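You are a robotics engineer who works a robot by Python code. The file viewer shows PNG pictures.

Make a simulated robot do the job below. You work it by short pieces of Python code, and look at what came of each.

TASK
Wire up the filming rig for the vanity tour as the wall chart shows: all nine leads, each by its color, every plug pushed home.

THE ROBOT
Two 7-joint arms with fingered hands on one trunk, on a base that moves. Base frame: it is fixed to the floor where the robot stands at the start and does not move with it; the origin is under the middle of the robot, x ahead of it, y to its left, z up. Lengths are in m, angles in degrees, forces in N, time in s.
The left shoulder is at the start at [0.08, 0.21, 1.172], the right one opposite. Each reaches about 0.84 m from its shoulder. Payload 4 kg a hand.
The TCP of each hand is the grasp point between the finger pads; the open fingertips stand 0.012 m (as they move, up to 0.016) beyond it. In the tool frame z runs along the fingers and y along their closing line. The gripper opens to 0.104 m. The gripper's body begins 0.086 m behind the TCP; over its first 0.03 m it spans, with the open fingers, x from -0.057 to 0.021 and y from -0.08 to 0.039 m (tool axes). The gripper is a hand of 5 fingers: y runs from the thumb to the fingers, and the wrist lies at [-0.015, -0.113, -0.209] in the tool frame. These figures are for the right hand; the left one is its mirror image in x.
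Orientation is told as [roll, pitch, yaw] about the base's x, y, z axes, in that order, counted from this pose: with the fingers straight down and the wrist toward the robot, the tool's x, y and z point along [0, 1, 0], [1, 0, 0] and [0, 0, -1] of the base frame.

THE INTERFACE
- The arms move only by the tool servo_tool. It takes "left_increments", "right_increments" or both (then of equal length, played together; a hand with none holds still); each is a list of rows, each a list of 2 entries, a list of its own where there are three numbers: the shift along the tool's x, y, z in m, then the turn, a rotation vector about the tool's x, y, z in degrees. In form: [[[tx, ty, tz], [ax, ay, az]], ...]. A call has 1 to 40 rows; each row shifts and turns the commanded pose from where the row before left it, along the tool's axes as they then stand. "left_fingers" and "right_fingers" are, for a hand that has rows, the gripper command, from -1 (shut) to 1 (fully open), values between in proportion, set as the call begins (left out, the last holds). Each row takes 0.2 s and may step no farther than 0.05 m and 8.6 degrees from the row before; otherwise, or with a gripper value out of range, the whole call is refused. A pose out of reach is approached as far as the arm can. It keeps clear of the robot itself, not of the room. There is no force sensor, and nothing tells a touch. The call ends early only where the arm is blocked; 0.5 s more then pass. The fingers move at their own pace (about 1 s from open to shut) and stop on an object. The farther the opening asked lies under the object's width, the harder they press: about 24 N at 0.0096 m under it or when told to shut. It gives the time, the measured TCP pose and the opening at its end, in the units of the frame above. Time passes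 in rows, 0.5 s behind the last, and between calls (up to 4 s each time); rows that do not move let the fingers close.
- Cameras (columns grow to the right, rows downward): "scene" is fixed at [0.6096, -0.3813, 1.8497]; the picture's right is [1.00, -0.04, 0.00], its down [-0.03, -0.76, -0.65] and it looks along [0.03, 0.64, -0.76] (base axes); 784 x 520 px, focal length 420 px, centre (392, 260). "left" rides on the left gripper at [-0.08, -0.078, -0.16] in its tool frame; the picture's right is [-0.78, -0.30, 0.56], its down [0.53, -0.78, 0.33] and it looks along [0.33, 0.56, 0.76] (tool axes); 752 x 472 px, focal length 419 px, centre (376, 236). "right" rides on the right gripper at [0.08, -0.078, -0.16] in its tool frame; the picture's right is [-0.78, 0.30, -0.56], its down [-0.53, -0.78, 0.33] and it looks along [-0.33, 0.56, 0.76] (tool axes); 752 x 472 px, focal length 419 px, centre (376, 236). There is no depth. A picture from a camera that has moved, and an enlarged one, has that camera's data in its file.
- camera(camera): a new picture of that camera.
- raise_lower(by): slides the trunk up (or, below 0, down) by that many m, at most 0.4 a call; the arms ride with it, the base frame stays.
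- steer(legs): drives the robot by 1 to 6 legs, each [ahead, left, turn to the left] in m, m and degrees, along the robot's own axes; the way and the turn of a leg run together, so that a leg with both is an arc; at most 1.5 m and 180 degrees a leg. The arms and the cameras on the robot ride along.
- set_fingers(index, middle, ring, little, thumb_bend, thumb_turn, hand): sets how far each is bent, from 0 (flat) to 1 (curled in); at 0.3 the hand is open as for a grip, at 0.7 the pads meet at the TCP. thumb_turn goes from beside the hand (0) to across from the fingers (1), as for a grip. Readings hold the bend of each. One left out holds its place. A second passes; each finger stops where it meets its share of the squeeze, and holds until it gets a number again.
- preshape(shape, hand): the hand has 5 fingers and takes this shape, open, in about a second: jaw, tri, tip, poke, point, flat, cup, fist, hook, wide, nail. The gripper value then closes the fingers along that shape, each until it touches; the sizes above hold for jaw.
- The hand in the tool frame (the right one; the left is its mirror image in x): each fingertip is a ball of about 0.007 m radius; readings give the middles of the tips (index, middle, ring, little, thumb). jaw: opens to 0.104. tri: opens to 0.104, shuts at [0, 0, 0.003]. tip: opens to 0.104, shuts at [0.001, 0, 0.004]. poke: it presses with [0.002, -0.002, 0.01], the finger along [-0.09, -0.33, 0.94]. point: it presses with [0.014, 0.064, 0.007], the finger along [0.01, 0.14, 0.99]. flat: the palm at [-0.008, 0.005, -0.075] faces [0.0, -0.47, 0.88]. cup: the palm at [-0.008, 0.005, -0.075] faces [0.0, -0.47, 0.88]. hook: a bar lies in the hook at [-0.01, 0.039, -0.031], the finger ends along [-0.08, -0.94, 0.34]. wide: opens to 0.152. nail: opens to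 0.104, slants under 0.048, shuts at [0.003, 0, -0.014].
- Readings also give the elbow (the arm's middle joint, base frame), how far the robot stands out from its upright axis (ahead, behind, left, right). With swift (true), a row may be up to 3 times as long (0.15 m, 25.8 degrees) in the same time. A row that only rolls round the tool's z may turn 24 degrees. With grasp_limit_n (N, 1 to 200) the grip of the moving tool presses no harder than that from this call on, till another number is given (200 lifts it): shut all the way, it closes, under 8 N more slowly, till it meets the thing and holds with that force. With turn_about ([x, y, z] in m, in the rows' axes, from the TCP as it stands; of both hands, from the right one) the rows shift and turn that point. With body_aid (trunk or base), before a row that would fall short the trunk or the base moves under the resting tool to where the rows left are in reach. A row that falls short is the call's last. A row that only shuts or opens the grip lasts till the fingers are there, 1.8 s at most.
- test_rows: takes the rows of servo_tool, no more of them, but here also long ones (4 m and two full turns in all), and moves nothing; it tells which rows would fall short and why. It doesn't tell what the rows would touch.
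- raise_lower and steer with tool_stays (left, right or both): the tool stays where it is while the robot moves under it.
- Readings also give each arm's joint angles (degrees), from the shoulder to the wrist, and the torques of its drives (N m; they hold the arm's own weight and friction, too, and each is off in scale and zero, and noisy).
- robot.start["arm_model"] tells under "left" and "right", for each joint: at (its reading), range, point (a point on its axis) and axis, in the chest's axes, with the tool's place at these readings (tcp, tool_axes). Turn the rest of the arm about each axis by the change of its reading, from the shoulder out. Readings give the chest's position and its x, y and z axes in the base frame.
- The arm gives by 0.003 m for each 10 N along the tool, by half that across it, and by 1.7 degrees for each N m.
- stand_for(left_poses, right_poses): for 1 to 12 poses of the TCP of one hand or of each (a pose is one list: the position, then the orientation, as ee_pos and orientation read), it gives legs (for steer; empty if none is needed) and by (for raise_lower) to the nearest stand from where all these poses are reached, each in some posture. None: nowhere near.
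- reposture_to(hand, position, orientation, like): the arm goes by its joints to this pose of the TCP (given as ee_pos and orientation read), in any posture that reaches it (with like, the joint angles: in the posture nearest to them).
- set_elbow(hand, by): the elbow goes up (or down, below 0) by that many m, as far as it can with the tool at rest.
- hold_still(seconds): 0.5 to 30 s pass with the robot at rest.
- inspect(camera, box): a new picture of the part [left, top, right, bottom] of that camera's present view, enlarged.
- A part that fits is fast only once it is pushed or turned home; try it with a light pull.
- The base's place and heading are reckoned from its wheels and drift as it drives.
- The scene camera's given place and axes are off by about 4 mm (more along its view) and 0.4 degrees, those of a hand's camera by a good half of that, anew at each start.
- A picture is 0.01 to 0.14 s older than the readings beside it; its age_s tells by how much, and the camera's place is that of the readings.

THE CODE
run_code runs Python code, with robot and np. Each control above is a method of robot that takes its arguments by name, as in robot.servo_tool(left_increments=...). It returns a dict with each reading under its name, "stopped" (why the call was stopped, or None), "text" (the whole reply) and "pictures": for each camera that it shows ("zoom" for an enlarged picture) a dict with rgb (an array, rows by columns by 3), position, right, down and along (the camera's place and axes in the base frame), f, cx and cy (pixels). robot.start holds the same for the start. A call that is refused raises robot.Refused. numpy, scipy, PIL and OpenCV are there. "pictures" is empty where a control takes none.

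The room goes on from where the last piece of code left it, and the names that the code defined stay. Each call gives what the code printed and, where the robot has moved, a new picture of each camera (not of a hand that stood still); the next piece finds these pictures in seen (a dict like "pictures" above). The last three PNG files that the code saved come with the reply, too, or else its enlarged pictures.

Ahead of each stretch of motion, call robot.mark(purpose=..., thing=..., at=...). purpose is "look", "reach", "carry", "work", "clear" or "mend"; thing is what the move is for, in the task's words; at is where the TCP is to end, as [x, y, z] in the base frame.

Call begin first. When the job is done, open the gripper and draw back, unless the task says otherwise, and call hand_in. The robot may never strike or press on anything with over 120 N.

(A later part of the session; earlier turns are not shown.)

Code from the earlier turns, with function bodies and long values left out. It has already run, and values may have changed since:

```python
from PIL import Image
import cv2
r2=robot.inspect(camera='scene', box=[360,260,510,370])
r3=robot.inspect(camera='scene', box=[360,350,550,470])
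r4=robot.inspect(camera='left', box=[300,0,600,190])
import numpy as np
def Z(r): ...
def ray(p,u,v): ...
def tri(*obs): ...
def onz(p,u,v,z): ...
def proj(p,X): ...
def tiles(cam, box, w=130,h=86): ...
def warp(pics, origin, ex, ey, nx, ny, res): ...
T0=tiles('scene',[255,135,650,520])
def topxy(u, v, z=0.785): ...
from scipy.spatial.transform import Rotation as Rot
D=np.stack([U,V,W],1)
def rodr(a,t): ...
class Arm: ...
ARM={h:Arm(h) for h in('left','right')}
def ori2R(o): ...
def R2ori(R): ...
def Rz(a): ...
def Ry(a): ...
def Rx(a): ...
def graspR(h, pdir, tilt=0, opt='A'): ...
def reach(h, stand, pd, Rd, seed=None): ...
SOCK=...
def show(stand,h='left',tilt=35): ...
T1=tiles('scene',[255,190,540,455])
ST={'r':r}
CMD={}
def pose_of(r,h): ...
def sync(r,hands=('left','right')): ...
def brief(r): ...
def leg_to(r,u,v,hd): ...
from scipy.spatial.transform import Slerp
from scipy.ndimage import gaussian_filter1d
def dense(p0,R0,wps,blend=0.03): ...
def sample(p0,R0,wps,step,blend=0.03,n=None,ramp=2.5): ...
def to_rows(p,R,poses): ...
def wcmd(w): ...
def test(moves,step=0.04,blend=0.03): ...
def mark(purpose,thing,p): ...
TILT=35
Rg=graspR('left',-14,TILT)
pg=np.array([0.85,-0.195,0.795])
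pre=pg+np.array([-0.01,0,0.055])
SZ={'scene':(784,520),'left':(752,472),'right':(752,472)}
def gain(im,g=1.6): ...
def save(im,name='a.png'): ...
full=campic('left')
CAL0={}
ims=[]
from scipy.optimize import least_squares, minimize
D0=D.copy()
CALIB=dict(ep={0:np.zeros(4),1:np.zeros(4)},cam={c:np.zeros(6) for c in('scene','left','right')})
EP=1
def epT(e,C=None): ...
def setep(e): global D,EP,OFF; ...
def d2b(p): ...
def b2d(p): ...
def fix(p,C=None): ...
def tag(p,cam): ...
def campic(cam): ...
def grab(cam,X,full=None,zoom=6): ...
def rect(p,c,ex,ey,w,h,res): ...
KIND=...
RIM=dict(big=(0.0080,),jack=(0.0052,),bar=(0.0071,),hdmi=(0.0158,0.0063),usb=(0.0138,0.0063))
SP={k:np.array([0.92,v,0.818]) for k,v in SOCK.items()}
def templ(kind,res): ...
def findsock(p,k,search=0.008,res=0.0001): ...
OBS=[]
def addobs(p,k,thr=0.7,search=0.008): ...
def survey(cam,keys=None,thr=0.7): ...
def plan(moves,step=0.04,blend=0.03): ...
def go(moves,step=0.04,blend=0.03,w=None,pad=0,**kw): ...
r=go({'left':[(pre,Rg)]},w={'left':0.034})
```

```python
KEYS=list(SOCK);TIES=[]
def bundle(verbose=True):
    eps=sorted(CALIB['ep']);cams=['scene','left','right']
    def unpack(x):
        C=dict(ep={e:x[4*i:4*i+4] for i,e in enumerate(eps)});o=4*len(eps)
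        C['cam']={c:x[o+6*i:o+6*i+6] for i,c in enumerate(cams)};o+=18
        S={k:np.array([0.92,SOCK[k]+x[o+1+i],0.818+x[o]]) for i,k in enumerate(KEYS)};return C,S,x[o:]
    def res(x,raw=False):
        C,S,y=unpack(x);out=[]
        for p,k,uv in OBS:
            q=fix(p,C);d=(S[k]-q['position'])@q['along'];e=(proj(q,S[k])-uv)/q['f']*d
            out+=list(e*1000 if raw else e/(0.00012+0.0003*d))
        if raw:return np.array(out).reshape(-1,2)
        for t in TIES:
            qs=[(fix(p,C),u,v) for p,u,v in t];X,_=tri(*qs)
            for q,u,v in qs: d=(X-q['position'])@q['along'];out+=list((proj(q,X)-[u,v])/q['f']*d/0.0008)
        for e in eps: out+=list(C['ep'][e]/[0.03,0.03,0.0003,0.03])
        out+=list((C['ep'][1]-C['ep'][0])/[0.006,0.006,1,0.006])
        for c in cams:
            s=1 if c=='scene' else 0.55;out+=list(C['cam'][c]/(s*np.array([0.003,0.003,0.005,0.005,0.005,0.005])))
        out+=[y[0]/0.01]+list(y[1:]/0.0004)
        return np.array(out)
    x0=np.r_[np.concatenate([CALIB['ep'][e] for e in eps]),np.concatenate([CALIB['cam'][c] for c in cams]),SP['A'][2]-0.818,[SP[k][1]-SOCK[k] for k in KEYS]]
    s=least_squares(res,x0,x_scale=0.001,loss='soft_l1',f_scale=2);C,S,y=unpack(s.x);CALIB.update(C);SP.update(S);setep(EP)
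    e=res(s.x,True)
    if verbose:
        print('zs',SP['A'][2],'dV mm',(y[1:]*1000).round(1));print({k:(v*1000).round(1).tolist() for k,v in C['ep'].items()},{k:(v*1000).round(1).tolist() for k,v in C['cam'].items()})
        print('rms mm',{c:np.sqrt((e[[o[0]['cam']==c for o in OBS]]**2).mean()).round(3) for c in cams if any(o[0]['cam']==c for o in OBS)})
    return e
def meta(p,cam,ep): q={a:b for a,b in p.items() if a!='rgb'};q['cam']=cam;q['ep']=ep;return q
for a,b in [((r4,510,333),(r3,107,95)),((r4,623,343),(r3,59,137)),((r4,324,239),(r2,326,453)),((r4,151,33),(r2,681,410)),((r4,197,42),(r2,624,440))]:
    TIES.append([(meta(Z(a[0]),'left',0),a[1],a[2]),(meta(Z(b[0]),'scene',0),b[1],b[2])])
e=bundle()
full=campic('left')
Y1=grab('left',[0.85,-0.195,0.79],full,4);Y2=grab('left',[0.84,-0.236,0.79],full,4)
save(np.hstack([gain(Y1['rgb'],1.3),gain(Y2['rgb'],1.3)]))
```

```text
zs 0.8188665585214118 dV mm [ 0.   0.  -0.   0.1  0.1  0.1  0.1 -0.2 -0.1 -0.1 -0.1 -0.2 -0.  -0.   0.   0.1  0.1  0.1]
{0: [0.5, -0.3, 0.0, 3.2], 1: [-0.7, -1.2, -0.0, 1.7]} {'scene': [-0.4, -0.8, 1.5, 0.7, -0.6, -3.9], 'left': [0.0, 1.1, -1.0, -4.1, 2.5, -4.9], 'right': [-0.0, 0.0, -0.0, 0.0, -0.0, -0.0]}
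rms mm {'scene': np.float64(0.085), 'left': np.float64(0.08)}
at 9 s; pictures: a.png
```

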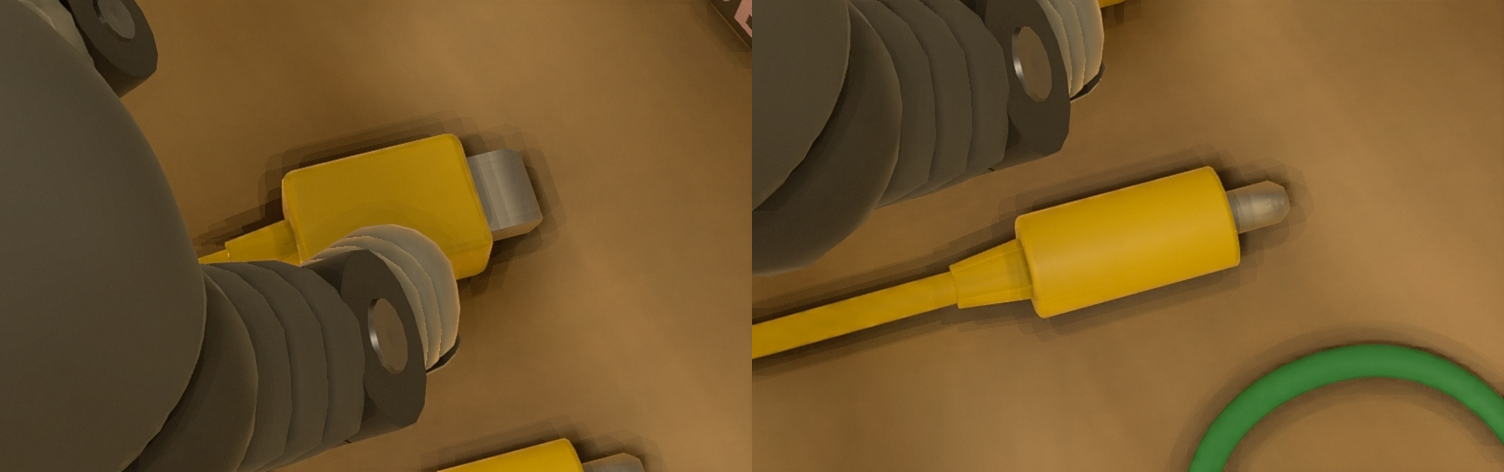

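```python
from scipy.spatial import ConvexHull
from scipy.ndimage import map_coordinates
# plug frame: x along the plug (0 = front of the body), y left, z up
DIM=dict(usb=dict(L=0.028,W=0.020,H=0.013,r=0.0015,tl=0.009,tw=0.012,th=0.0045,c=0.0012,cl=0.002),
         hdmi=dict(L=0.028,W=0.020,H=0.013,r=0.0015,tl=0.009,tw=0.014,th=0.0045,c=0.0012,cl=0.002),
         bar=dict(L=0.028,W=0.013,r=0.0008,tl=0.009,tw=0.0055,c=0.0012,cl=0.002),
         jack=dict(L=0.028,W=0.013,r=0.0008,tl=0.013,tw=0.0035,c=0.001,cl=0.002),
         big=dict(L=0.028,W=0.013,r=0.0008,tl=0.028,tw=0.00635,c=0.0012,cl=0.002))
_S=np.array([[np.cos(a)*np.cos(b),np.sin(a)*np.cos(b),np.sin(b)] for a in np.radians([0,30,60,90]) for b in np.radians([0,30,60,90])])
_A=np.linspace(0,2*np.pi,32,endpoint=False)
def ring_(x,r): return np.stack([np.full(32,x),r*np.cos(_A),r*np.sin(_A)],1)
def parts(d):
    if 'H' in d:
        b=np.vstack([np.array([-d['L']/2,0,0])+np.array([sx,sy,sz])*(np.array([d['L'],d['W'],d['H']])/2-d['r']+d['r']*_S) for sx in(1,-1) for sy in(1,-1) for sz in(1,-1)])
        t=np.array([[x,sy*(d['tw']/2-c),sz*(d['th']/2-c)] for x,c in((0,0),(d['tl']-d['cl'],0),(d['tl'],d['c'])) for sy in(1,-1) for sz in(1,-1)])
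    else:
        R=d['W']/2;r=d['r'];b=np.vstack([ring_(0,R-r),ring_(-0.3*r,R-0.3*r),ring_(-r,R),ring_(-d['L']+r,R),ring_(-d['L']+0.3*r,R-0.3*r),ring_(-d['L'],R-r)])
        t=np.vstack([ring_(0,d['tw']/2),ring_(d['tl']-d['cl'],d['tw']/2),ring_(d['tl'],d['tw']/2-d['c'])])
    return [b,t]
def PR(x): return Rz(x[3])@Ry(-x[4])@Rx(x[5])   # x=[u,v,z,yaw,pitch(up),roll]
def hull2(uv): return ConvexHull(uv).vertices
def inside(poly,pts,m=0):
    e=np.roll(poly,-1,0)-poly;n=np.stack([e[:,1],-e[:,0]],1);n/=np.linalg.norm(n,axis=1)[:,None]+1e-12
    return (((pts[:,None]-poly[None])*n[None]).sum(2)<m).all(1)
def outline(q,x,d,spacing=0.0008):
    R=PR(x);ps=parts(d);uvs=[proj(q,x[:3]+P@R.T) for P in ps];hs=[hull2(u) for u in uvs]
    mm=q['f']/((x[:3]-q['position'])@q['along']);out=[]
    for k in range(2):
        h=hs[k];uv=uvs[k];acc=0
        for i,j in zip(h,np.roll(h,-1)):
            e=uv[j]-uv[i];l=np.linalg.norm(e);n=np.array([e[1],-e[0]])/(l+1e-12);s=acc
            while s<l: out.append((k,i,j,s/l,*(uv[i]+e*s/l),*n));s+=spacing*mm
            acc=s-l
    o=np.array(out);keep=np.ones(len(o),bool)
    for k in range(2): keep&=~((o[:,0]==k)&inside(uvs[1-k][hs[1-k]],o[:,4:6],0.0004*mm))
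    rel=proj(q,x[:3]+np.vstack([ring_(-d['L'],0.004),ring_(-d['L']-0.011,0.003)])@R.T);keep&=~inside(rel[hull2(rel)],o[:,4:6],0.0005*mm)
    return o[keep],mm
def fingermask(q,pts):
    keep=np.ones(len(pts),bool)
    for F in q.get('occ',[]):
        uv=proj(q,F);keep&=~inside(uv[hull2(uv)],pts)
    return keep
def edges(q,x,d,rng):
    o,mm=outline(q,x,d);H_,W_=q['rgb'].shape[:2]
    o=o[(o[:,4]>3)&(o[:,4]<W_-3)&(o[:,5]>3)&(o[:,5]<H_-3)];o=o[fingermask(q,o[:,4:6])]
    n=max(2,int(np.ceil(rng*mm)));t=np.arange(-n-2,n+2.01,0.5)
    px=o[:,4:6,None]+o[:,6:8,None]*t;tan=np.stack([-o[:,7],o[:,6]],1)[:,:,None]
    c=np.mean([np.stack([map_coordinates(q['lab'][...,ch],[(px+s*tan)[:,1]-0.5,(px+s*tan)[:,0]-0.5],order=1,mode='nearest') for ch in range(3)],2) for s in(-1,0,1)],0)
    g=np.linalg.norm(c[:,4:]-c[:,:-4],axis=2);tt=t[2:-2];gw=g*np.exp(-0.5*(tt/(n*0.9))**2);i=gw.argmax(1)
    sel=np.abs(np.arange(len(tt))[None]-i[:,None])<=2;off=(g**2*sel*tt).sum(1)/((g**2*sel).sum(1)+1e-9);st=g[np.arange(len(o)),i]
    return o,o[:,4:6]+o[:,6:8]*off[:,None],np.clip(st/10,0,1)*(st>2.5),mm
def prep(p):
    q=fix(p);lab=cv2.cvtColor(cv2.GaussianBlur(p['rgb'],(0,0),0.7).astype(np.float32)/255,cv2.COLOR_RGB2LAB);lab[...,0]*=0.7;q['lab']=lab;return q
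def fitplug(views,x0,d,sig=(0.003,0.003,0.003,5,5,5),freed=(),rngs=(0.003,0.002,0.001,0.0006,0.0004),shift=0.0,xp=None):
    qs=[prep(p) for p in views];x=np.array(x0,float);d=dict(d);xp=np.array(x0 if xp is None else xp,float);d0=dict(d);sig=np.array(sig,float)
    sc=np.r_[[1e-3]*3,1,1,1,[1e-3]*len(freed),[1e-3]*(2*len(qs))];z=np.r_[x,[d[k] for k in freed],np.zeros(2*len(qs))];nf=6+len(freed)
    for rng in rngs:
        qq=[dict(q,cx=q['cx']+z[nf+2*i]*q['f'],cy=q['cy']+z[nf+2*i+1]*q['f']) for i,q in enumerate(qs)]
        E=[edges(q,x,d,rng) for q in qq]
        def res(zz,raw=False):
            zz=zz*sc;x=zz[:6];dd=dict(d,**dict(zip(freed,zz[6:nf])));ps=parts(dd);R=PR(x);out=[];P=np.vstack(ps);o0=np.array([0,len(ps[0])])
            for i,(q,(o,tg,w,mm)) in enumerate(zip(qs,E)):
                b=o0[o[:,0].astype(int)];X=P[b+o[:,1].astype(int)]*(1-o[:,3:4])+P[b+o[:,2].astype(int)]*o[:,3:4]
                e=((proj(q,x[:3]+X@R.T)+zz[nf+2*i:nf+2*i+2]*q['f']-tg)*o[:,6:8]).sum(1)
                out.append(e/mm if raw else w*e/(0.5+mm*max(0.00005,rng*0.15)))
            if raw:return out
            out=np.concatenate(out);out=np.sign(out)*np.sqrt(np.log1p(out**2))
            return np.r_[out,(x-xp)/sig,[(dd[k]-d0[k])/0.002 for k in freed],zz[nf:]/max(shift,1e-6)]
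        s=least_squares(res,z/sc,max_nfev=15);z=s.x*sc;x=z[:6];d.update(zip(freed,z[6:nf]))
    e=res(s.x,True);info=[(len(a),int((abs(a)<0.5/E[i][3]+0.00012).sum())) for i,a in enumerate(e)]
    qq=[dict(q,cx=q['cx']+z[nf+2*i]*q['f'],cy=q['cy']+z[nf+2*i+1]*q['f']) for i,q in enumerate(qs)]
    return x,d,info,qq
def overlay(q,x,d,size=(440,330),span=0.062,extra=None,g=1.4):
    c=proj(q,x[:3]+PR(x)@np.array([(d['tl']-d['L'])/2+0.004,0,0]));mm=q['f']/((x[:3]-q['position'])@q['along']);s=size[0]/(span*mm)
    M=np.array([[s,0,size[0]/2-s*(c[0]-0.5)],[0,s,size[1]/2-s*(c[1]-0.5)]]);im=gain(cv2.warpAffine(q['rgb'],M,size,flags=cv2.INTER_CUBIC),g).copy()
    o,_=outline(q,x,d,0.0012);k=fingermask(q,o[:,4:6])
    for a,kk in zip(o,k):
        if kk:cv2.circle(im,tuple(np.round(((a[4:6]-c)*s+np.array(size)/2)*16).astype(int)),14,(0,255,255),-1,cv2.LINE_AA,4)
    for X in extra or []:
        cv2.polylines(im,[np.round(((proj(q,X)-c)*s+np.array(size)/2)*16).astype(np.int32)],len(X)>2,(255,0,255),1,cv2.LINE_AA,4)
    return im
def besttile(T,X):
    b=None
    for p in T:
        p=tag(p,'scene');u,v=proj(fix(p),X);m=min(u,784-u,v,520-v)
        if b is None or m>b[0]:b=(m,p)
    return b[1]
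ims=[]
for Y,kind,x0,fr in((Y1,'usb',[0.864,-0.199,0.7905,-14,0,0],('L','W','H','tl','tw')),(Y2,'bar',[0.852,-0.24,0.7905,-15,0,0],('L','W','tl','tw'))):
    x,d,info,qq=fitplug([Y,besttile(T1,x0[:3])],x0,DIM[kind],sig=(0.003,0.003,0.001,5,0.5,0.5),freed=fr,shift=0.0004)
    print(x,{k:round(v*1000,2) for k,v in d.items()},info);ims.append(np.hstack([overlay(q,x,d) for q in qq]))
save(np.vstack(ims))
```

```text
[  0.8651  -0.1976   0.7893 -17.4692  -0.1197   0.0305] {'L': np.float64(27.46), 'W': np.float64(18.6), 'H': np.float64(12.48), 'r': 1.5, 'tl': np.float64(9.03), 'tw': np.float64(11.93), 'th': 4.5, 'c': 1.2, 'cl': 2.0} [(125, 110), (120, 119)]
[  0.8542  -0.2383   0.7892 -17.7594   0.0425   0.0373] {'L': np.float64(27.89), 'W': np.float64(12.87), 'r': 0.8, 'tl': np.float64(8.78), 'tw': np.float64(5.53), 'c': 1.2, 'cl': 2.0} [(107, 107), (102, 102)]
at 9 s; pictures: a.png
```

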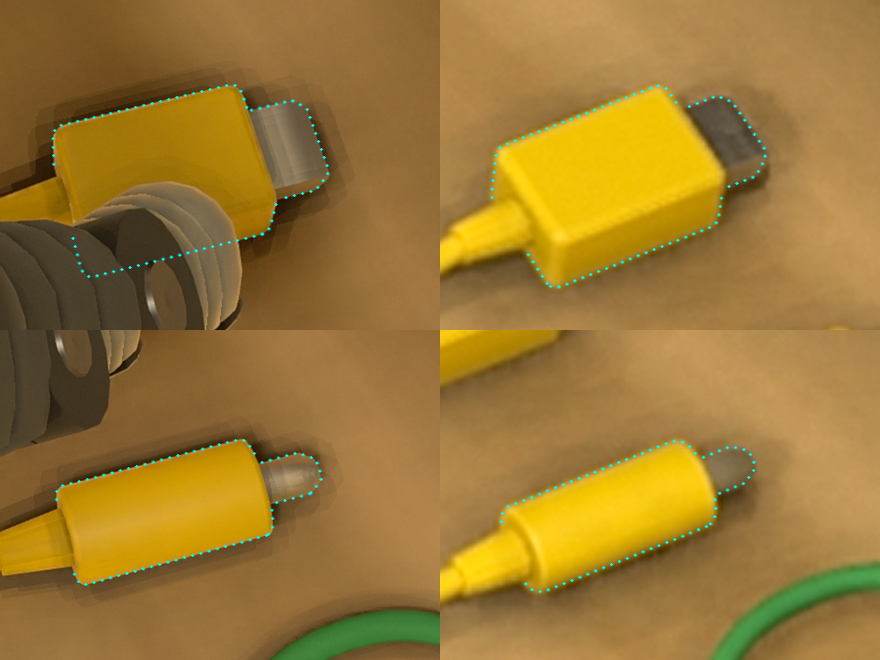

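```python
DIM['usb'].update(L=0.0278,W=0.0188,H=0.0127,r=0.002);DIM['bar'].update(W=0.0129)
def tool(h,r=None):
    p,R=pose_of(r or ST['r'],h);return b2d(p),D.T@R
def tips(h,r=None):
    r=r or ST['r'];p,R=tool(h,r);return p+np.array(r[h+'_fingertips'])@R.T
ims=[]
for i in (0,4):
    X=tips('left')[i];p=grab('left',X,full);q=fix(p);im=gain(p['rgb'],1.5).copy();c=proj(q,X);dd=np.linalg.norm(X-q['position'])
    cv2.circle(im,tuple(np.round((c-0.5)*16).astype(int)),int(0.007/dd*q['f']*16),(0,255,255),1,cv2.LINE_AA,4);ims.append(im[:,126:626])
save(np.hstack(ims))
xs,d,info,qq=fitplug([Y1],[0.8651,-0.1976,0.7893,-17.5,0,0],DIM['usb'],sig=(0.003,0.003,0.0002,5,0.2,0.2));print(xs,info)
```

```text
[  0.8653  -0.1976   0.7892 -17.59    -0.0426  -0.0376] [(124, 107)]
at 9 s; pictures: a.png
```

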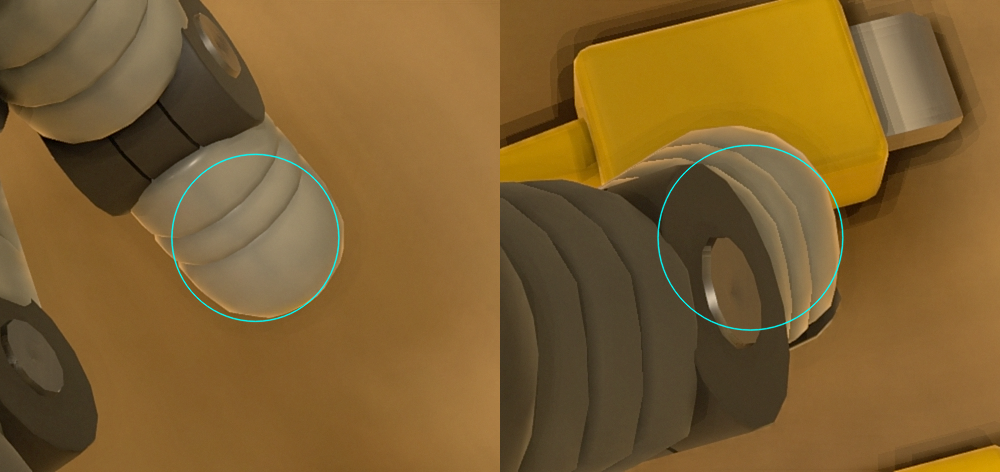

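```python
MOUNT={}
for h in('left','right'):
    p=robot.start['pictures'][h];pt,Rt=pose_of(robot.start,h)
    MOUNT[h]=(Rt.T@(p['position']-pt),Rot.from_matrix(Rt.T@np.stack([p['right'],p['down'],p['along']],1)).as_matrix())
def campose(h,p,R):
    t,M=MOUNT[h];Rc=R@M;return dict(position=p+R@t,right=Rc[:,0],down=Rc[:,1],along=Rc[:,2],f=419.,cx=376.,cy=236.)
def chest(r=None):
    r=r or ST['r'];return b2d(r['chest position']),D.T@np.array(r['chest axes']).T
def ikd(h,p,R,seed=None,null=0.0):
    pc,Rc=chest();a=ARM[h];q,e=a.ik(Rc.T@(np.array(p)-pc),Rc.T@R,np.radians(ST['r'][h+'_joint angles']) if seed is None else np.radians(seed),null=null)
    Ps=a.fk(q)[2];return np.degrees(q),e,Rc@Ps[3]+pc,Rc@Ps[5]+pc
def findobs(h,C,targets,n=4000,seed=0,zmin=0.89):
    rg=np.random.default_rng(seed);p0,R0_=tool(h);out=[];t,M=MOUNT[h]
    for Rr in Rot.random(n*10,random_state=seed).as_matrix():
        p=np.array(C)-Rr@t;q=campose(h,p,Rr);T=np.array(targets)
        if ((T-q['position'])@q['along']).min()<0.1:continue
        uv=proj(q,T);u=uv[:,0] if h=='right' else 752-uv[:,0]
        if not((u>25)&(u<727)&(uv[:,1]>20)&(uv[:,1]<450)&((u<290)|(uv[:,1]<130)|((u<360)&(uv[:,1]<330)))).all():continue
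        sx=1 if h=='right' else -1
        hp=p+np.array([[0,0.07,0.01],[0,-0.07,0.01],[-0.058*sx,0.07,-0.03],[-0.058*sx,0,-0.1],[-0.015*sx,-0.113,-0.209]])@Rr.T
        if (hp[:,2]-[0,0,0,0,0.05]).min()<zmin:continue
        out.append((np.degrees(np.linalg.norm(Rot.from_matrix(Rr@R0_.T).as_rotvec())),p,Rr,uv))
    out.sort(key=lambda a:a[0]);return out
TG=[[0.91,-0.33,0.82],[0.91,0.31,0.82],[0.85,-0.2,0.79],[0.8,0.0,0.79],[0.8,0.25,0.79]]
for C in ([0.62,-0.66,1.0],[0.6,-0.64,1.04]):
  o=findobs('right',C,TG)
  for a,p,R,uv in o[:4]:
    q,e,el,wr=ikd('right',p,R);print(round(a),p,R2ori(R).round(0),uv.round(0).tolist(),q.round(0),round(e,4),el.round(2),wr.round(2))
```

```text
101 [ 0.7671 -0.5418  0.9524] [ 17. -52.  48.] [[279.0, 343.0], [129.0, 183.0], [173.0, 306.0], [93.0, 236.0], [67.0, 188.0]] [   4.   80.   15.    2.   72.  -92. -108.] 0.1591 [ 0.42 -0.61  1.12] [ 0.66 -0.79  1.1 ]
101 [ 0.7684 -0.5383  0.9676] [ 34. -57.  33.] [[276.0, 396.0], [99.0, 257.0], [160.0, 376.0], [66.0, 317.0], [33.0, 272.0]] [   5.   79.   19.    2.   75.  -93. -103.] 0.1711 [ 0.42 -0.61  1.12] [ 0.65 -0.8   1.09]
103 [ 0.7686 -0.5441  0.9513] [  5. -50.  59.] [[273.0, 324.0], [149.0, 146.0], [175.0, 272.0], [107.0, 192.0], [87.0, 141.0]] [   3.   80.   12.    2.   72.  -92. -113.] 0.143 [ 0.43 -0.6   1.12] [ 0.67 -0.78  1.1 ]
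104 [ 0.7821 -0.5582  0.9647] [-10. -49.  67.] [[217.0, 303.0], [115.0, 97.0], [122.0, 233.0], [60.0, 138.0], [47.0, 80.0]] [   2.   77.   11.    2.   75.  -90. -118.] 0.0818 [ 0.43 -0.6   1.11] [ 0.67 -0.77  1.07]
78 [ 0.6999 -0.5218  0.922 ] [ 68. -10.  -0.] [[351.0, 233.0], [113.0, 270.0], [265.0, 292.0], [160.0, 322.0], [92.0, 321.0]] [ -9.  44.  31.  47.  58. -93. -26.] 0.0 [ 0.37 -0.5   0.96] [ 0.58 -0.72  0.96]
78 [ 0.7195 -0.5348  0.928 ] [ 55. -24.   9.] [[333.0, 259.0], [90.0, 216.0], [230.0, 288.0], [116.0, 283.0], [49.0, 259.0]] [ -5.  50.  25.  37.  61. -92. -46.] 0.0 [ 0.38 -0.53  0.99] [ 0.6  -0.74  0.98]
79 [ 0.7151 -0.5279  0.9301] [ 61. -21.   5.] [[346.0, 263.0], [104.0, 247.0], [248.0, 303.0], [136.0, 309.0], [69.0, 293.0]] [ -7.  48.  27.  39.  62. -92. -40.] 0.0 [ 0.38 -0.52  0.98] [ 0.6  -0.73  0.97]
79 [ 0.7023 -0.5193  0.9267] [ 71. -10.  -2.] [[355.0, 244.0], [120.0, 289.0], [272.0, 307.0], [168.0, 340.0], [100.0, 342.0]] [-10.  43.  32.  48.  60. -92. -24.] 0.0 [ 0.37 -0.5   0.96] [ 0.57 -0.72  0.96]
at 9 s; pictures: none, as the robot has not moved
```

```python
DESK=0.7829
PIN=np.array([0.0005,0,0.0036])
def pin(h): return PIN*np.array([1 if h=='left' else -1,1,1])
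def resync(*hs):
    for h in hs: CMD[h]=pose_of(ST['r'],h)
def grasp_pose(h,x,tilt=None,back=0.016,clear=0.0008):
    R=graspR(h,x[3],TILT if tilt is None else tilt);c=x[:3]+Rz(x[3])@np.array([-back,0,0]);c[2]=DESK+0.007+clear
    return c-R@pin(h),R
Ro=ori2R([64,-13,3]);po=np.array([0.6,-0.66,1.045])-Ro@MOUNT['right'][0]
print(po,proj(campose('right',po,Ro),np.array(TG)).round(0).tolist(),ikd('right',po,Ro))
pg,Rg=grasp_pose('left',xs);print(pg)
mark('look','side view of the sockets (right hand camera)',po)
r=robot.preshape(shape='tip',hand='right');ST['r']=r
resync('left','right')
mark('reach','yellow lead, flat plug',pg)
r=go({'left':[(pg+[0,0,0.03],Rg),(pg+[0,0,0.003],Rg)],'right':[(po,Ro)]},w={'right':0.034})
survey('left');survey('right',thr=0.55)
save(np.zeros((8,8,3),np.uint8))
```

```text
[ 0.7017 -0.5469  0.9236] [[334.0, 232.0], [100.0, 243.0], [246.0, 281.0], [140.0, 300.0], [74.0, 293.0]] (array([ -4.7976,  48.4021,  28.7323,  40.035 ,  56.4732, -94.5881, -32.5599]), np.float64(0.00016688819969260752), array([ 0.3786, -0.5282,  0.9817]), array([ 0.5838, -0.7479,  0.9744]))
[ 0.8485 -0.1922  0.7939]
left rows 13 at [ 0.8492 -0.1917  0.796 ] err mm [ 0.7  0.5 -0.9] deg [-0.  -0.   0.4] w 0.033 q [-5, 10, 6, 88, -46, -78, 118] elb z 0.9
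right rows 13 at [ 0.6996 -0.5455  0.9245] err mm [-2.1  1.4  0.9] deg [0.09 0.2  0.13] w 0.0336 q [-5, 48, 29, 42, 57, -95, -32] elb z 0.9779
left [('camVID', [0.22, -0.46], 0.93), ('A', [0.02, -0.22], 0.92), ('B', [-0.25, -0.1], 0.92), ('C', [-0.32, 0.01], 0.92), ('D', [-0.35, 0.13], 0.91), ('E', [-0.34, 0.25], 0.9)]
right [('E', [-7.62, 6.23], 0.55), ('monPWR', [-5.48, 4.93], 0.88)]
at 14 s; pictures: scene, right, left, a.png
```

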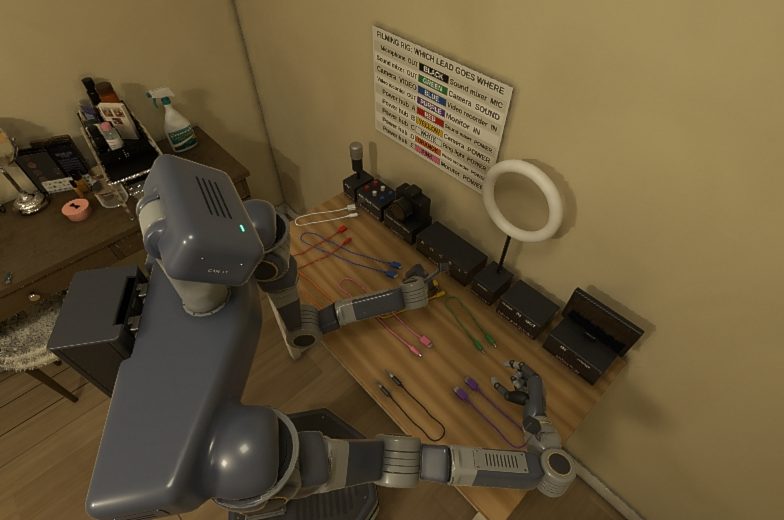

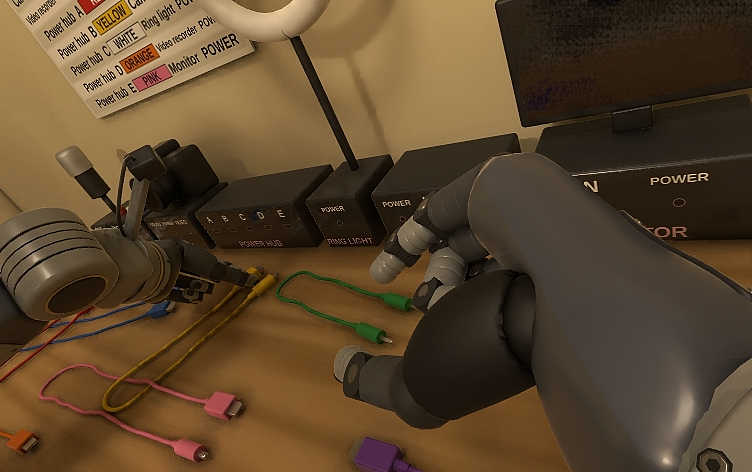

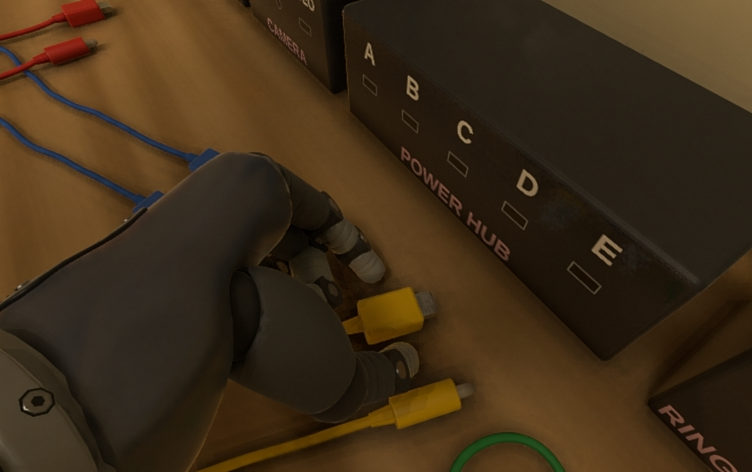

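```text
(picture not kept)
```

```python
OBS[:]=[o for o in OBS if o[0]['cam']!='right']
def survey(cam,keys=None,thr=0.7,search=0.008):
    full=campic(cam);out=[]
    for k in keys or SOCK:
        p=grab(cam,SP[k],full)
        if p is not None:
            o=addobs(p,k,thr,search)
            if o:out.append(o)
    print(cam,out)
survey('right',['camPWR','camVID','A','B','C','D','E','ring','recPWR','monPWR'],thr=0.6,search=0.02)
e=bundle()
pl=grab('left',xs[:3]+[-0.008,0,0],None,5);pr=grab('right',xs[:3]+[-0.008,0,0])
x,d,info,qq=fitplug([pl],xs,DIM['usb'],sig=(0.003,0.003,0.0002,5,0.2,0.2));print(x,info);print(tips('left'))
save(np.hstack([overlay(qq[0],x,d),overlay(prep(pr),x,d,span=0.12)]))
```

```text
right [('camPWR', [-13.37, 7.08], 0.92), ('camVID', [-12.88, 6.99], 0.91), ('A', [-11.61, 6.73], 0.9), ('B', [-11.21, 6.61], 0.9), ('C', [-10.7, 6.49], 0.9), ('D', [-10.14, 6.35], 0.89), ('E', [-9.62, 6.23], 0.89), ('ring', [-8.86, 5.96], 0.87), ('monPWR', [-5.48, 4.93], 0.88)]
zs 0.8202490947047738 dV mm [ 0.   0.  -0.   0.   0.1  0.2  0.1 -0.   0.  -0.1 -0.2 -0.3 -0.1  0.   0.   0.   0.1  0.1]
{0: [-0.0, -1.0, 0.0, 4.0], 1: [-1.5, -2.6, -0.0, 3.0]} {'scene': [-0.4, -0.9, 0.2, 1.1, -0.8, -4.8], 'left': [-0.7, 0.5, -2.7, -4.6, 3.2, -5.8], 'right': [-4.1, 2.1, 2.1, -3.9, -1.5, -1.4]}
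rms mm {'scene': np.float64(0.083), 'left': np.float64(0.093), 'right': np.float64(0.041)}
[  0.8655  -0.1976   0.7895 -17.2952  -0.1451  -0.2351] [(124, 121)]
[[ 0.8581 -0.1688  0.7921]
 [ 0.8155 -0.1848  0.8296]
 [ 0.7982 -0.1825  0.8277]
 [ 0.7849 -0.1799  0.8264]
 [ 0.8446 -0.2156  0.7933]]
at 14 s; pictures: a.png
```

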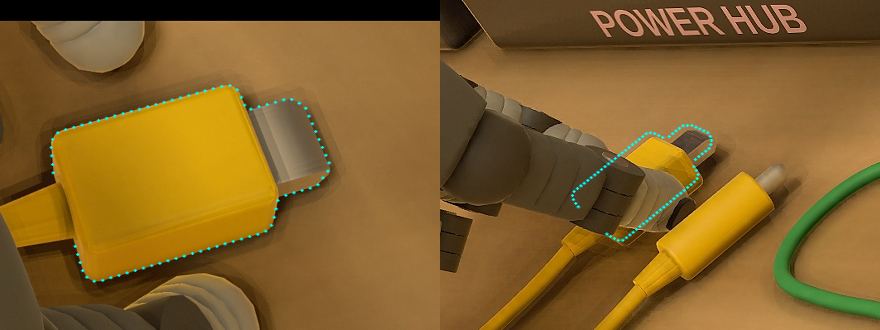

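```python
PL=dict(
 whiteU=('usb',[0.901,0.250,-30]),whiteB=('bar',[0.882,0.213,-30]),
 redU=('usb',[0.808,0.190,0]),redB=('bar',[0.785,0.136,3]),
 blue1=('hdmi',[0.823,-0.070,-68]),blue2=('hdmi',[0.784,-0.086,-68]),
 yellowU=('usb',[0.8653,-0.1976,-17.5]),yellowB=('bar',[0.8542,-0.2383,-17.5]),
 green1=('jack',[0.824,-0.453,-102]),green2=('jack',[0.784,-0.443,-102]),
 pinkU=('usb',[0.686,-0.332,-90]),pinkB=('bar',[0.644,-0.333,-90]),
 orangeU=('usb',[0.588,-0.084,-90]),orangeB=('bar',[0.545,-0.088,-88]),
 purple1=('hdmi',[0.686,-0.477,90]),purple2=('hdmi',[0.644,-0.477,90]),
 black1=('big',[0.546,-0.333,90]),black2=('big',[0.504,-0.333,90]))
PX={};ims=[]
for n,(kind,a) in PL.items():
    x0=[a[0],a[1],0.7903,a[2],0,0];p=besttile(T1+T0,x0[:3])
    x,d,info,qq=fitplug([p],x0,DIM[kind],sig=(0.004,0.004,0.00001,6,0.01,0.01),freed=('W','tl') if kind in('hdmi','jack','big') else (),rngs=(0.004,0.003,0.002,0.001,0.0006))
    PX[n]=x;print(n,x.round(4),round(d['W']*1000,1),round(d['tl']*1000,1),info);ims.append(overlay(qq[0],x,d,(220,170),0.07))
save(np.vstack([np.hstack(ims[i:i+6]) for i in(0,6,12)]))
```

```text
whiteU [  0.9011   0.2497   0.7903 -29.8742  -0.       0.    ] 18.8 9.0 [(122, 121)]
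whiteB [  0.8808   0.2133   0.7903 -29.6252  -0.      -0.    ] 12.9 9.0 [(108, 108)]
redU [ 0.8095  0.1912  0.7903 -0.5043 -0.0002 -0.    ] 18.8 9.0 [(116, 115)]
redB [ 0.7855  0.137   0.7903  4.8502 -0.0001 -0.    ] 12.9 9.0 [(100, 99)]
blue1 [  0.8253  -0.0692   0.7903 -65.2232   0.0001  -0.    ] 18.2 8.5 [(122, 119)]
blue2 [  0.7869  -0.0855   0.7903 -67.1511   0.0001  -0.    ] 18.2 8.5 [(123, 114)]
yellowU [  0.8642  -0.1978   0.7903 -17.4358  -0.      -0.    ] 18.8 9.0 [(119, 118)]
yellowB [  0.853   -0.239    0.7903 -17.8256  -0.       0.    ] 12.9 9.0 [(102, 102)]
green1 [   0.8247   -0.4532    0.7903 -104.6821    0.       -0.    ] 12.6 12.1 [(114, 106)]
green2 [   0.7842   -0.4427    0.7903 -104.4323    0.       -0.    ] 12.6 11.7 [(113, 103)]
pinkU [  0.6879  -0.3311   0.7903 -87.4191   0.0001  -0.0001] 18.8 9.0 [(122, 111)]
pinkB [  0.6458  -0.3308   0.7903 -88.0904   0.      -0.    ] 12.9 9.0 [(105, 90)]
orangeU [  0.588   -0.0846   0.7903 -85.6888   0.0001   0.    ] 18.8 9.0 [(115, 78)]
orangeB [  0.546   -0.0883   0.7903 -86.0311   0.0001   0.    ] 12.9 9.0 [(99, 94)]
purple1 [ 0.6873 -0.4764  0.7903 88.6643 -0.      0.    ] 18.3 8.5 [(129, 118)]
purple2 [ 0.6453 -0.476   0.7903 88.8239 -0.      0.    ] 18.3 8.7 [(130, 120)]
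black1 [ 0.547  -0.3337  0.7903 90.1593  0.      0.    ] 12.6 29.2 [(155, 155)]
black2 [ 0.5051 -0.3338  0.7903 90.2405  0.     -0.    ] 12.6 29.2 [(154, 154)]
at 14 s; pictures: a.png
```

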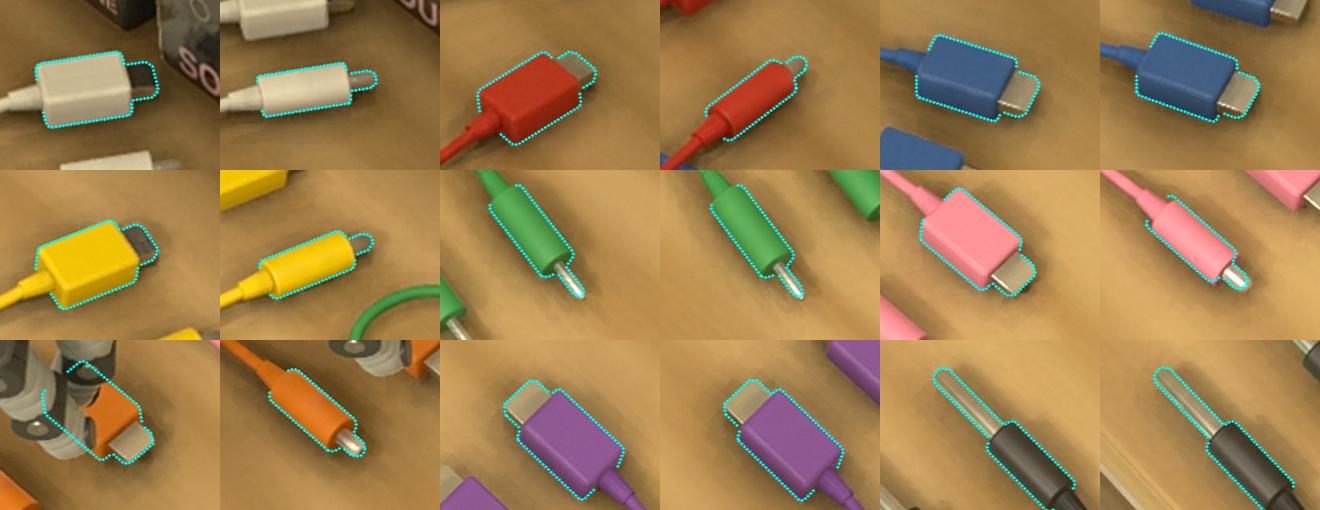

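```python
DIM['hdmi'].update(L=0.0278,W=0.0188,H=0.0127,r=0.002);DIM['jack'].update(W=0.0129,tl=0.0125);DIM['big'].update(W=0.0129,tl=0.0295)
POBS=[];ZP=[0.7903]
def plugtie(p,n,key=None):
    kind=PL[n][0];x0=PX[n].copy();x0[2]=ZP[0]
    x,d,info,qq=fitplug([p],x0,DIM[kind],sig=(0.004,0.004,0.00001,1.5,0.01,0.01),rngs=(0.004,0.003,0.002,0.001,0.0006))
    ok=info[0][1]>0.8*info[0][0] and info[0][0]>80
    if ok: POBS.append((meta(p,p['cam'],p['ep']),key or n,proj(qq[0],x[:3]+PR(x)@[-0.01,0,0])))
    return n,ok,((x-x0)[:2]*1000).round(1).tolist(),info
for n in ['redU','redB','yellowU','yellowB','green1','green2','pinkU','pinkB','blue2','whiteU','whiteB','black1','purple1']: plugtie(besttile(T1+T0,PX[n][:3]),n)
print(plugtie(Y1,'yellowU'),plugtie(Y2,'yellowB'),plugtie(pl,'yellowU'))
for cam,ns in(('left',['redU','redB','yellowB']),('right',['yellowB','green1','green2','pinkU','pinkB','blue2'])):
    full=campic(cam)
    for n in ns: print(cam,plugtie(grab(cam,PX[n][:3]+PR(PX[n])@[-0.01,0,0],full,5),n))
for n in ['pinkU','pinkB','green1','green2','black1']: print(plugtie(tag(Z(r4),'left')|{'ep':0},n))
FOBS=[]
def bundle(verbose=True):
    eps=sorted(CALIB['ep']);cams=['scene','left','right'];ids=sorted({o[1] for o in POBS})
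    def unpack(x):
        C=dict(ep={e:x[4*i:4*i+4] for i,e in enumerate(eps)});o=4*len(eps)
        C['cam']={c:x[o+6*i:o+6*i+6] for i,c in enumerate(cams)};o+=18
        S={k:np.array([0.92,SOCK[k]+x[o+2+i],0.818+x[o]]) for i,k in enumerate(KEYS)};return C,S,x[o:]
    def res(x,raw=False):
        C,S,y=unpack(x);out=[];cache={}
        def fx(p):
            key=(p['cam'],p['ep'],tuple(p['position']),tuple(p['along']))
            if key not in cache: cache[key]=fix(p,C)
            return dict(cache[key],f=p['f'],cx=p['cx'],cy=p['cy'])
        for p,k,uv in OBS:
            q=fx(p);d=(S[k]-q['position'])@q['along'];e=(proj(q,S[k])-uv)/q['f']*d
            out+=list(e*1000 if raw else e/(0.00012+0.0003*d))
        if raw:return np.array(out).reshape(-1,2)
        for n in ids:
            ob=[(fx(p),uv) for p,k,uv in POBS if k==n]
            if len(ob)<2:continue
            Xs=np.array([onz(q,*uv,0.79+y[1]) for q,uv in ob]);sg=np.array([0.0002+0.0003*np.linalg.norm(X-q['position']) for X,(q,_) in zip(Xs,ob)])
            m=(Xs/sg[:,None]**2).sum(0)/(1/sg**2).sum();out+=list(((Xs-m)[:,:2]/sg[:,None]).ravel())
        for p,ep,Xo,uv,sg in FOBS:
            Dm,o=epT(ep,C);X=Dm.T@(Xo-o);q=fx(p);d=(X-q['position'])@q['along'];out+=list((proj(q,X)-uv)/q['f']*d/sg)
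        for e in eps: out+=list(C['ep'][e]/[0.03,0.03,0.0003,0.03])
        out+=list((C['ep'][1]-C['ep'][0])/[0.006,0.006,1,0.006])
        for c in cams:
            s=1 if c=='scene' else 0.55;out+=list(C['cam'][c]/(s*np.array([0.003,0.003,0.005,0.005,0.005,0.005])))
        out+=list(y[:2]/0.01)+list(y[2:]/0.0004)
        return np.array(out)
    x0=np.r_[np.concatenate([CALIB['ep'][e] for e in eps]),np.concatenate([CALIB['cam'][c] for c in cams]),SP['A'][2]-0.818,ZP[0]-0.79,[SP[k][1]-SOCK[k] for k in KEYS]]
    s=least_squares(res,x0,x_scale=0.001,loss='soft_l1',f_scale=2,max_nfev=25);C,S,y=unpack(s.x);CALIB.update(C);SP.update(S);setep(EP);ZP[0]=0.79+y[1]
    e=res(s.x,True)
    if verbose:
        print('zs',SP['A'][2],'zplug',ZP[0],'chi',np.sqrt((s.fun**2).mean()).round(2));print({k:(v*1000).round(1).tolist() for k,v in C['ep'].items()},{k:(v*1000).round(1).tolist() for k,v in C['cam'].items()})
        print('rms mm',{c:float(np.sqrt((e[[o[0]['cam']==c for o in OBS]]**2).mean()).round(3)) for c in cams if any(o[0]['cam']==c for o in OBS)})
    return e
e=bundle()
ims=[]
for cam,h,i in (('left','left',0),('right','right',0),('right','left',4)):
    X=tips(h)[i];p=grab(cam,X);q=fix(p);dd=np.linalg.norm(X-q['position']);ex=q['right']-(X-q['position'])*((X-q['position'])@q['right'])/dd**2;ex/=np.linalg.norm(ex);ey=np.cross((X-q['position'])/dd,ex)
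    im=gain(rect(p,X,ex,ey,0.036,0.036,0.0001),1.6).copy();cv2.circle(im,(180,180),70,(0,255,255),1,cv2.LINE_AA);ims.append(im)
save(np.hstack(ims))
```

```text
('yellowU', False, [1.1, 0.4], [(124, 98)]) ('yellowB', True, [1.0, 0.8], [(108, 103)]) ('yellowU', True, [1.1, -0.1], [(124, 110)])
left ('redU', False, [1.4, -7.5], [(113, 88)])
left ('redB', True, [1.8, -6.5], [(123, 110)])
left ('yellowB', True, [1.1, 0.5], [(108, 91)])
right ('yellowB', True, [-1.4, -4.6], [(110, 103)])
right ('green1', True, [-1.0, -2.4], [(93, 77)])
right ('green2', True, [-0.6, -2.4], [(92, 86)])
right ('pinkU', True, [0.4, -3.5], [(102, 101)])
right ('pinkB', True, [0.9, -5.7], [(82, 80)])
right ('blue2', True, [-0.8, -5.4], [(109, 93)])
('pinkU', True, [-0.4, -0.6], [(122, 121)])
('pinkB', True, [-0.0, -2.9], [(104, 104)])
('green1', True, [-0.8, 0.3], [(118, 107)])
('green2', True, [-0.5, 0.2], [(118, 105)])
('black1', False, [-0.9, -1.0], [(151, 90)])
zs 0.8209904519904455 zplug 0.787549918331553 chi 0.53
{0: [1.1, -5.7, 0.0, 5.1], 1: [-1.7, -2.7, -0.0, 3.1]} {'scene': [1.5, 2.5, -1.6, 2.6, 0.4, -7.1], 'left': [-0.7, 0.2, -3.2, -4.8, 2.7, -5.5], 'right': [-4.9, 1.7, 1.3, -3.9, -0.6, -1.5]}
rms mm {'scene': 0.099, 'left': 0.108, 'right': 0.032}
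at 14 s; pictures: a.png
```

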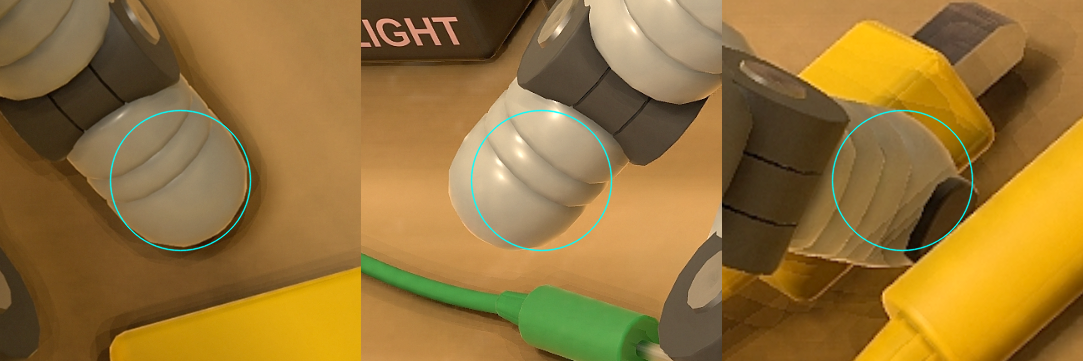

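```python
for (cam,h,i),(ox,oy),sg in zip((('left','left',0),('right','right',0),('right','left',4)),((-0.0002,-0.0001),(-0.0022,-0.0001),(0.0,0.0007)),(0.0003,0.0003,0.001)):
    X=tips(h)[i];p=campic(cam);q=fix(p);dd=np.linalg.norm(X-q['position']);ex=q['right']-(X-q['position'])*((X-q['position'])@q['right'])/dd**2;ex/=np.linalg.norm(ex);ey=np.cross((X-q['position'])/dd,ex)
    FOBS.append((meta(p,cam,EP),EP,d2b(X),proj(q,X+ox*ex+oy*ey),sg))
e=bundle()
DESK=ZP[0]-0.0064
xs[2]=ZP[0]
x,d,info,qq=fitplug([pl],xs,DIM['usb'],sig=(0.004,0.004,0.003,5,0.2,0.2),rngs=(0.004,0.003,0.002,0.001,0.0006,0.0004));print(x,info)
x,d,info,qq=fitplug([pl,Y1],xs,DIM['usb'],sig=(0.004,0.004,0.0001,5,0.2,0.2),freed=('L','W','H','r','tl','tw'),shift=0.0005);print(x,info,d)
print(tips('left'),grasp_pose('left',x)[0],tool('left')[0])
save(np.hstack([overlay(qq[0],x,d),overlay(prep(pr),x,d,span=0.08)]))
```

```text
zs 0.8196891362297468 zplug 0.7861507633488821 chi 0.57
{0: [1.8, -6.6, 0.1, 6.8], 1: [-1.6, -4.6, -0.1, 5.4]} {'scene': [2.3, 2.7, -0.4, 2.6, -0.1, -8.5], 'left': [-0.4, 0.4, -2.0, -5.2, 2.0, -7.3], 'right': [-2.7, 1.7, 2.7, -5.0, -3.3, -2.5]}
rms mm {'scene': 0.104, 'left': 0.103, 'right': 0.061}
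[  0.8654  -0.1976   0.7892 -17.3397  -0.1181  -0.1881] [(124, 110)]
[  0.8664  -0.1964   0.7861 -17.4644  -0.0332  -0.0433] [(125, 123), (125, 109)] {'L': np.float64(0.028207872336089512), 'W': np.float64(0.019299203742620216), 'H': np.float64(0.012800818276586417), 'r': np.float64(0.002084641966128726), 'tl': np.float64(0.009020364815251971), 'tw': np.float64(0.01215908149403862), 'th': 0.0045, 'c': 0.0012, 'cl': 0.002}
[[ 0.8578 -0.1689  0.7922]
 [ 0.8151 -0.1847  0.8297]
 [ 0.7979 -0.1824  0.8278]
 [ 0.7845 -0.1798  0.8265]
 [ 0.8442 -0.2157  0.7934]] [ 0.8496 -0.1911  0.7908] [ 0.8494 -0.1915  0.7961]
at 14 s; pictures: a.png
```

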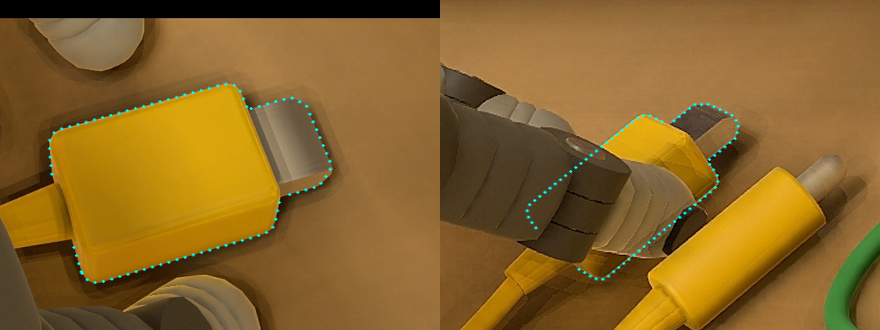

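```python
DESK=0.780
DIM['usb'].update(L=0.028,W=0.019,H=0.0129,r=0.002);DIM['hdmi'].update(L=0.028,W=0.019,H=0.0129,r=0.002);DIM['bar'].update(W=0.013);DIM['jack'].update(W=0.013);DIM['big'].update(W=0.013)
def grip(h,w,**kw):
    r=robot.servo_tool(**{h+'_increments':[[[0,0,0],[0,0,0]]],h+'_fingers':wcmd(w)},**kw);ST['r']=r
    print(h,'width',r[h+'_width'],'tips',r[h+'_fingertips'][0],r[h+'_fingertips'][4],'at',tool(h)[0],r['stopped']);return r
resync('left');pg,Rg=grasp_pose('left',x);xdesk=x.copy()
r=go({'left':[(pg,Rg)]})
r=grip('left',0.0)
p1=grab('left',x[:3]+[-0.008,0,0],None,5);p2=grab('right',x[:3]+[-0.008,0,0])
x1,d,info,qq=fitplug([p1,p2],x,DIM['usb'],sig=(0.003,0.003,0.002,5,5,5),shift=0.0003);print(x1,info);print(tips('left')[[0,4]])
save(np.hstack([overlay(q,x1,d) for q in qq]))
```

```text
left rows 1 at [ 0.8513 -0.1912  0.792 ] err mm [ 1.8 -0.1  1. ] deg [ 0.1  -0.03  0.06] w 0.0332 q [-5, 10, 6, 88, -46, -78, 118] elb z 0.8952
left width 0.0105 tips [-0.0005, 0.0136, 0.0053] [-0.0014, -0.0162, 0.0039] at [ 0.8511 -0.1914  0.792 ] None
[  0.8664  -0.1981   0.7869 -17.4827   0.0848   0.6745] [(124, 103), (121, 100)]
[[ 0.8584 -0.1794  0.788 ]
 [ 0.8494 -0.2079  0.7896]]
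at 16 s; pictures: scene, left, a.png
```

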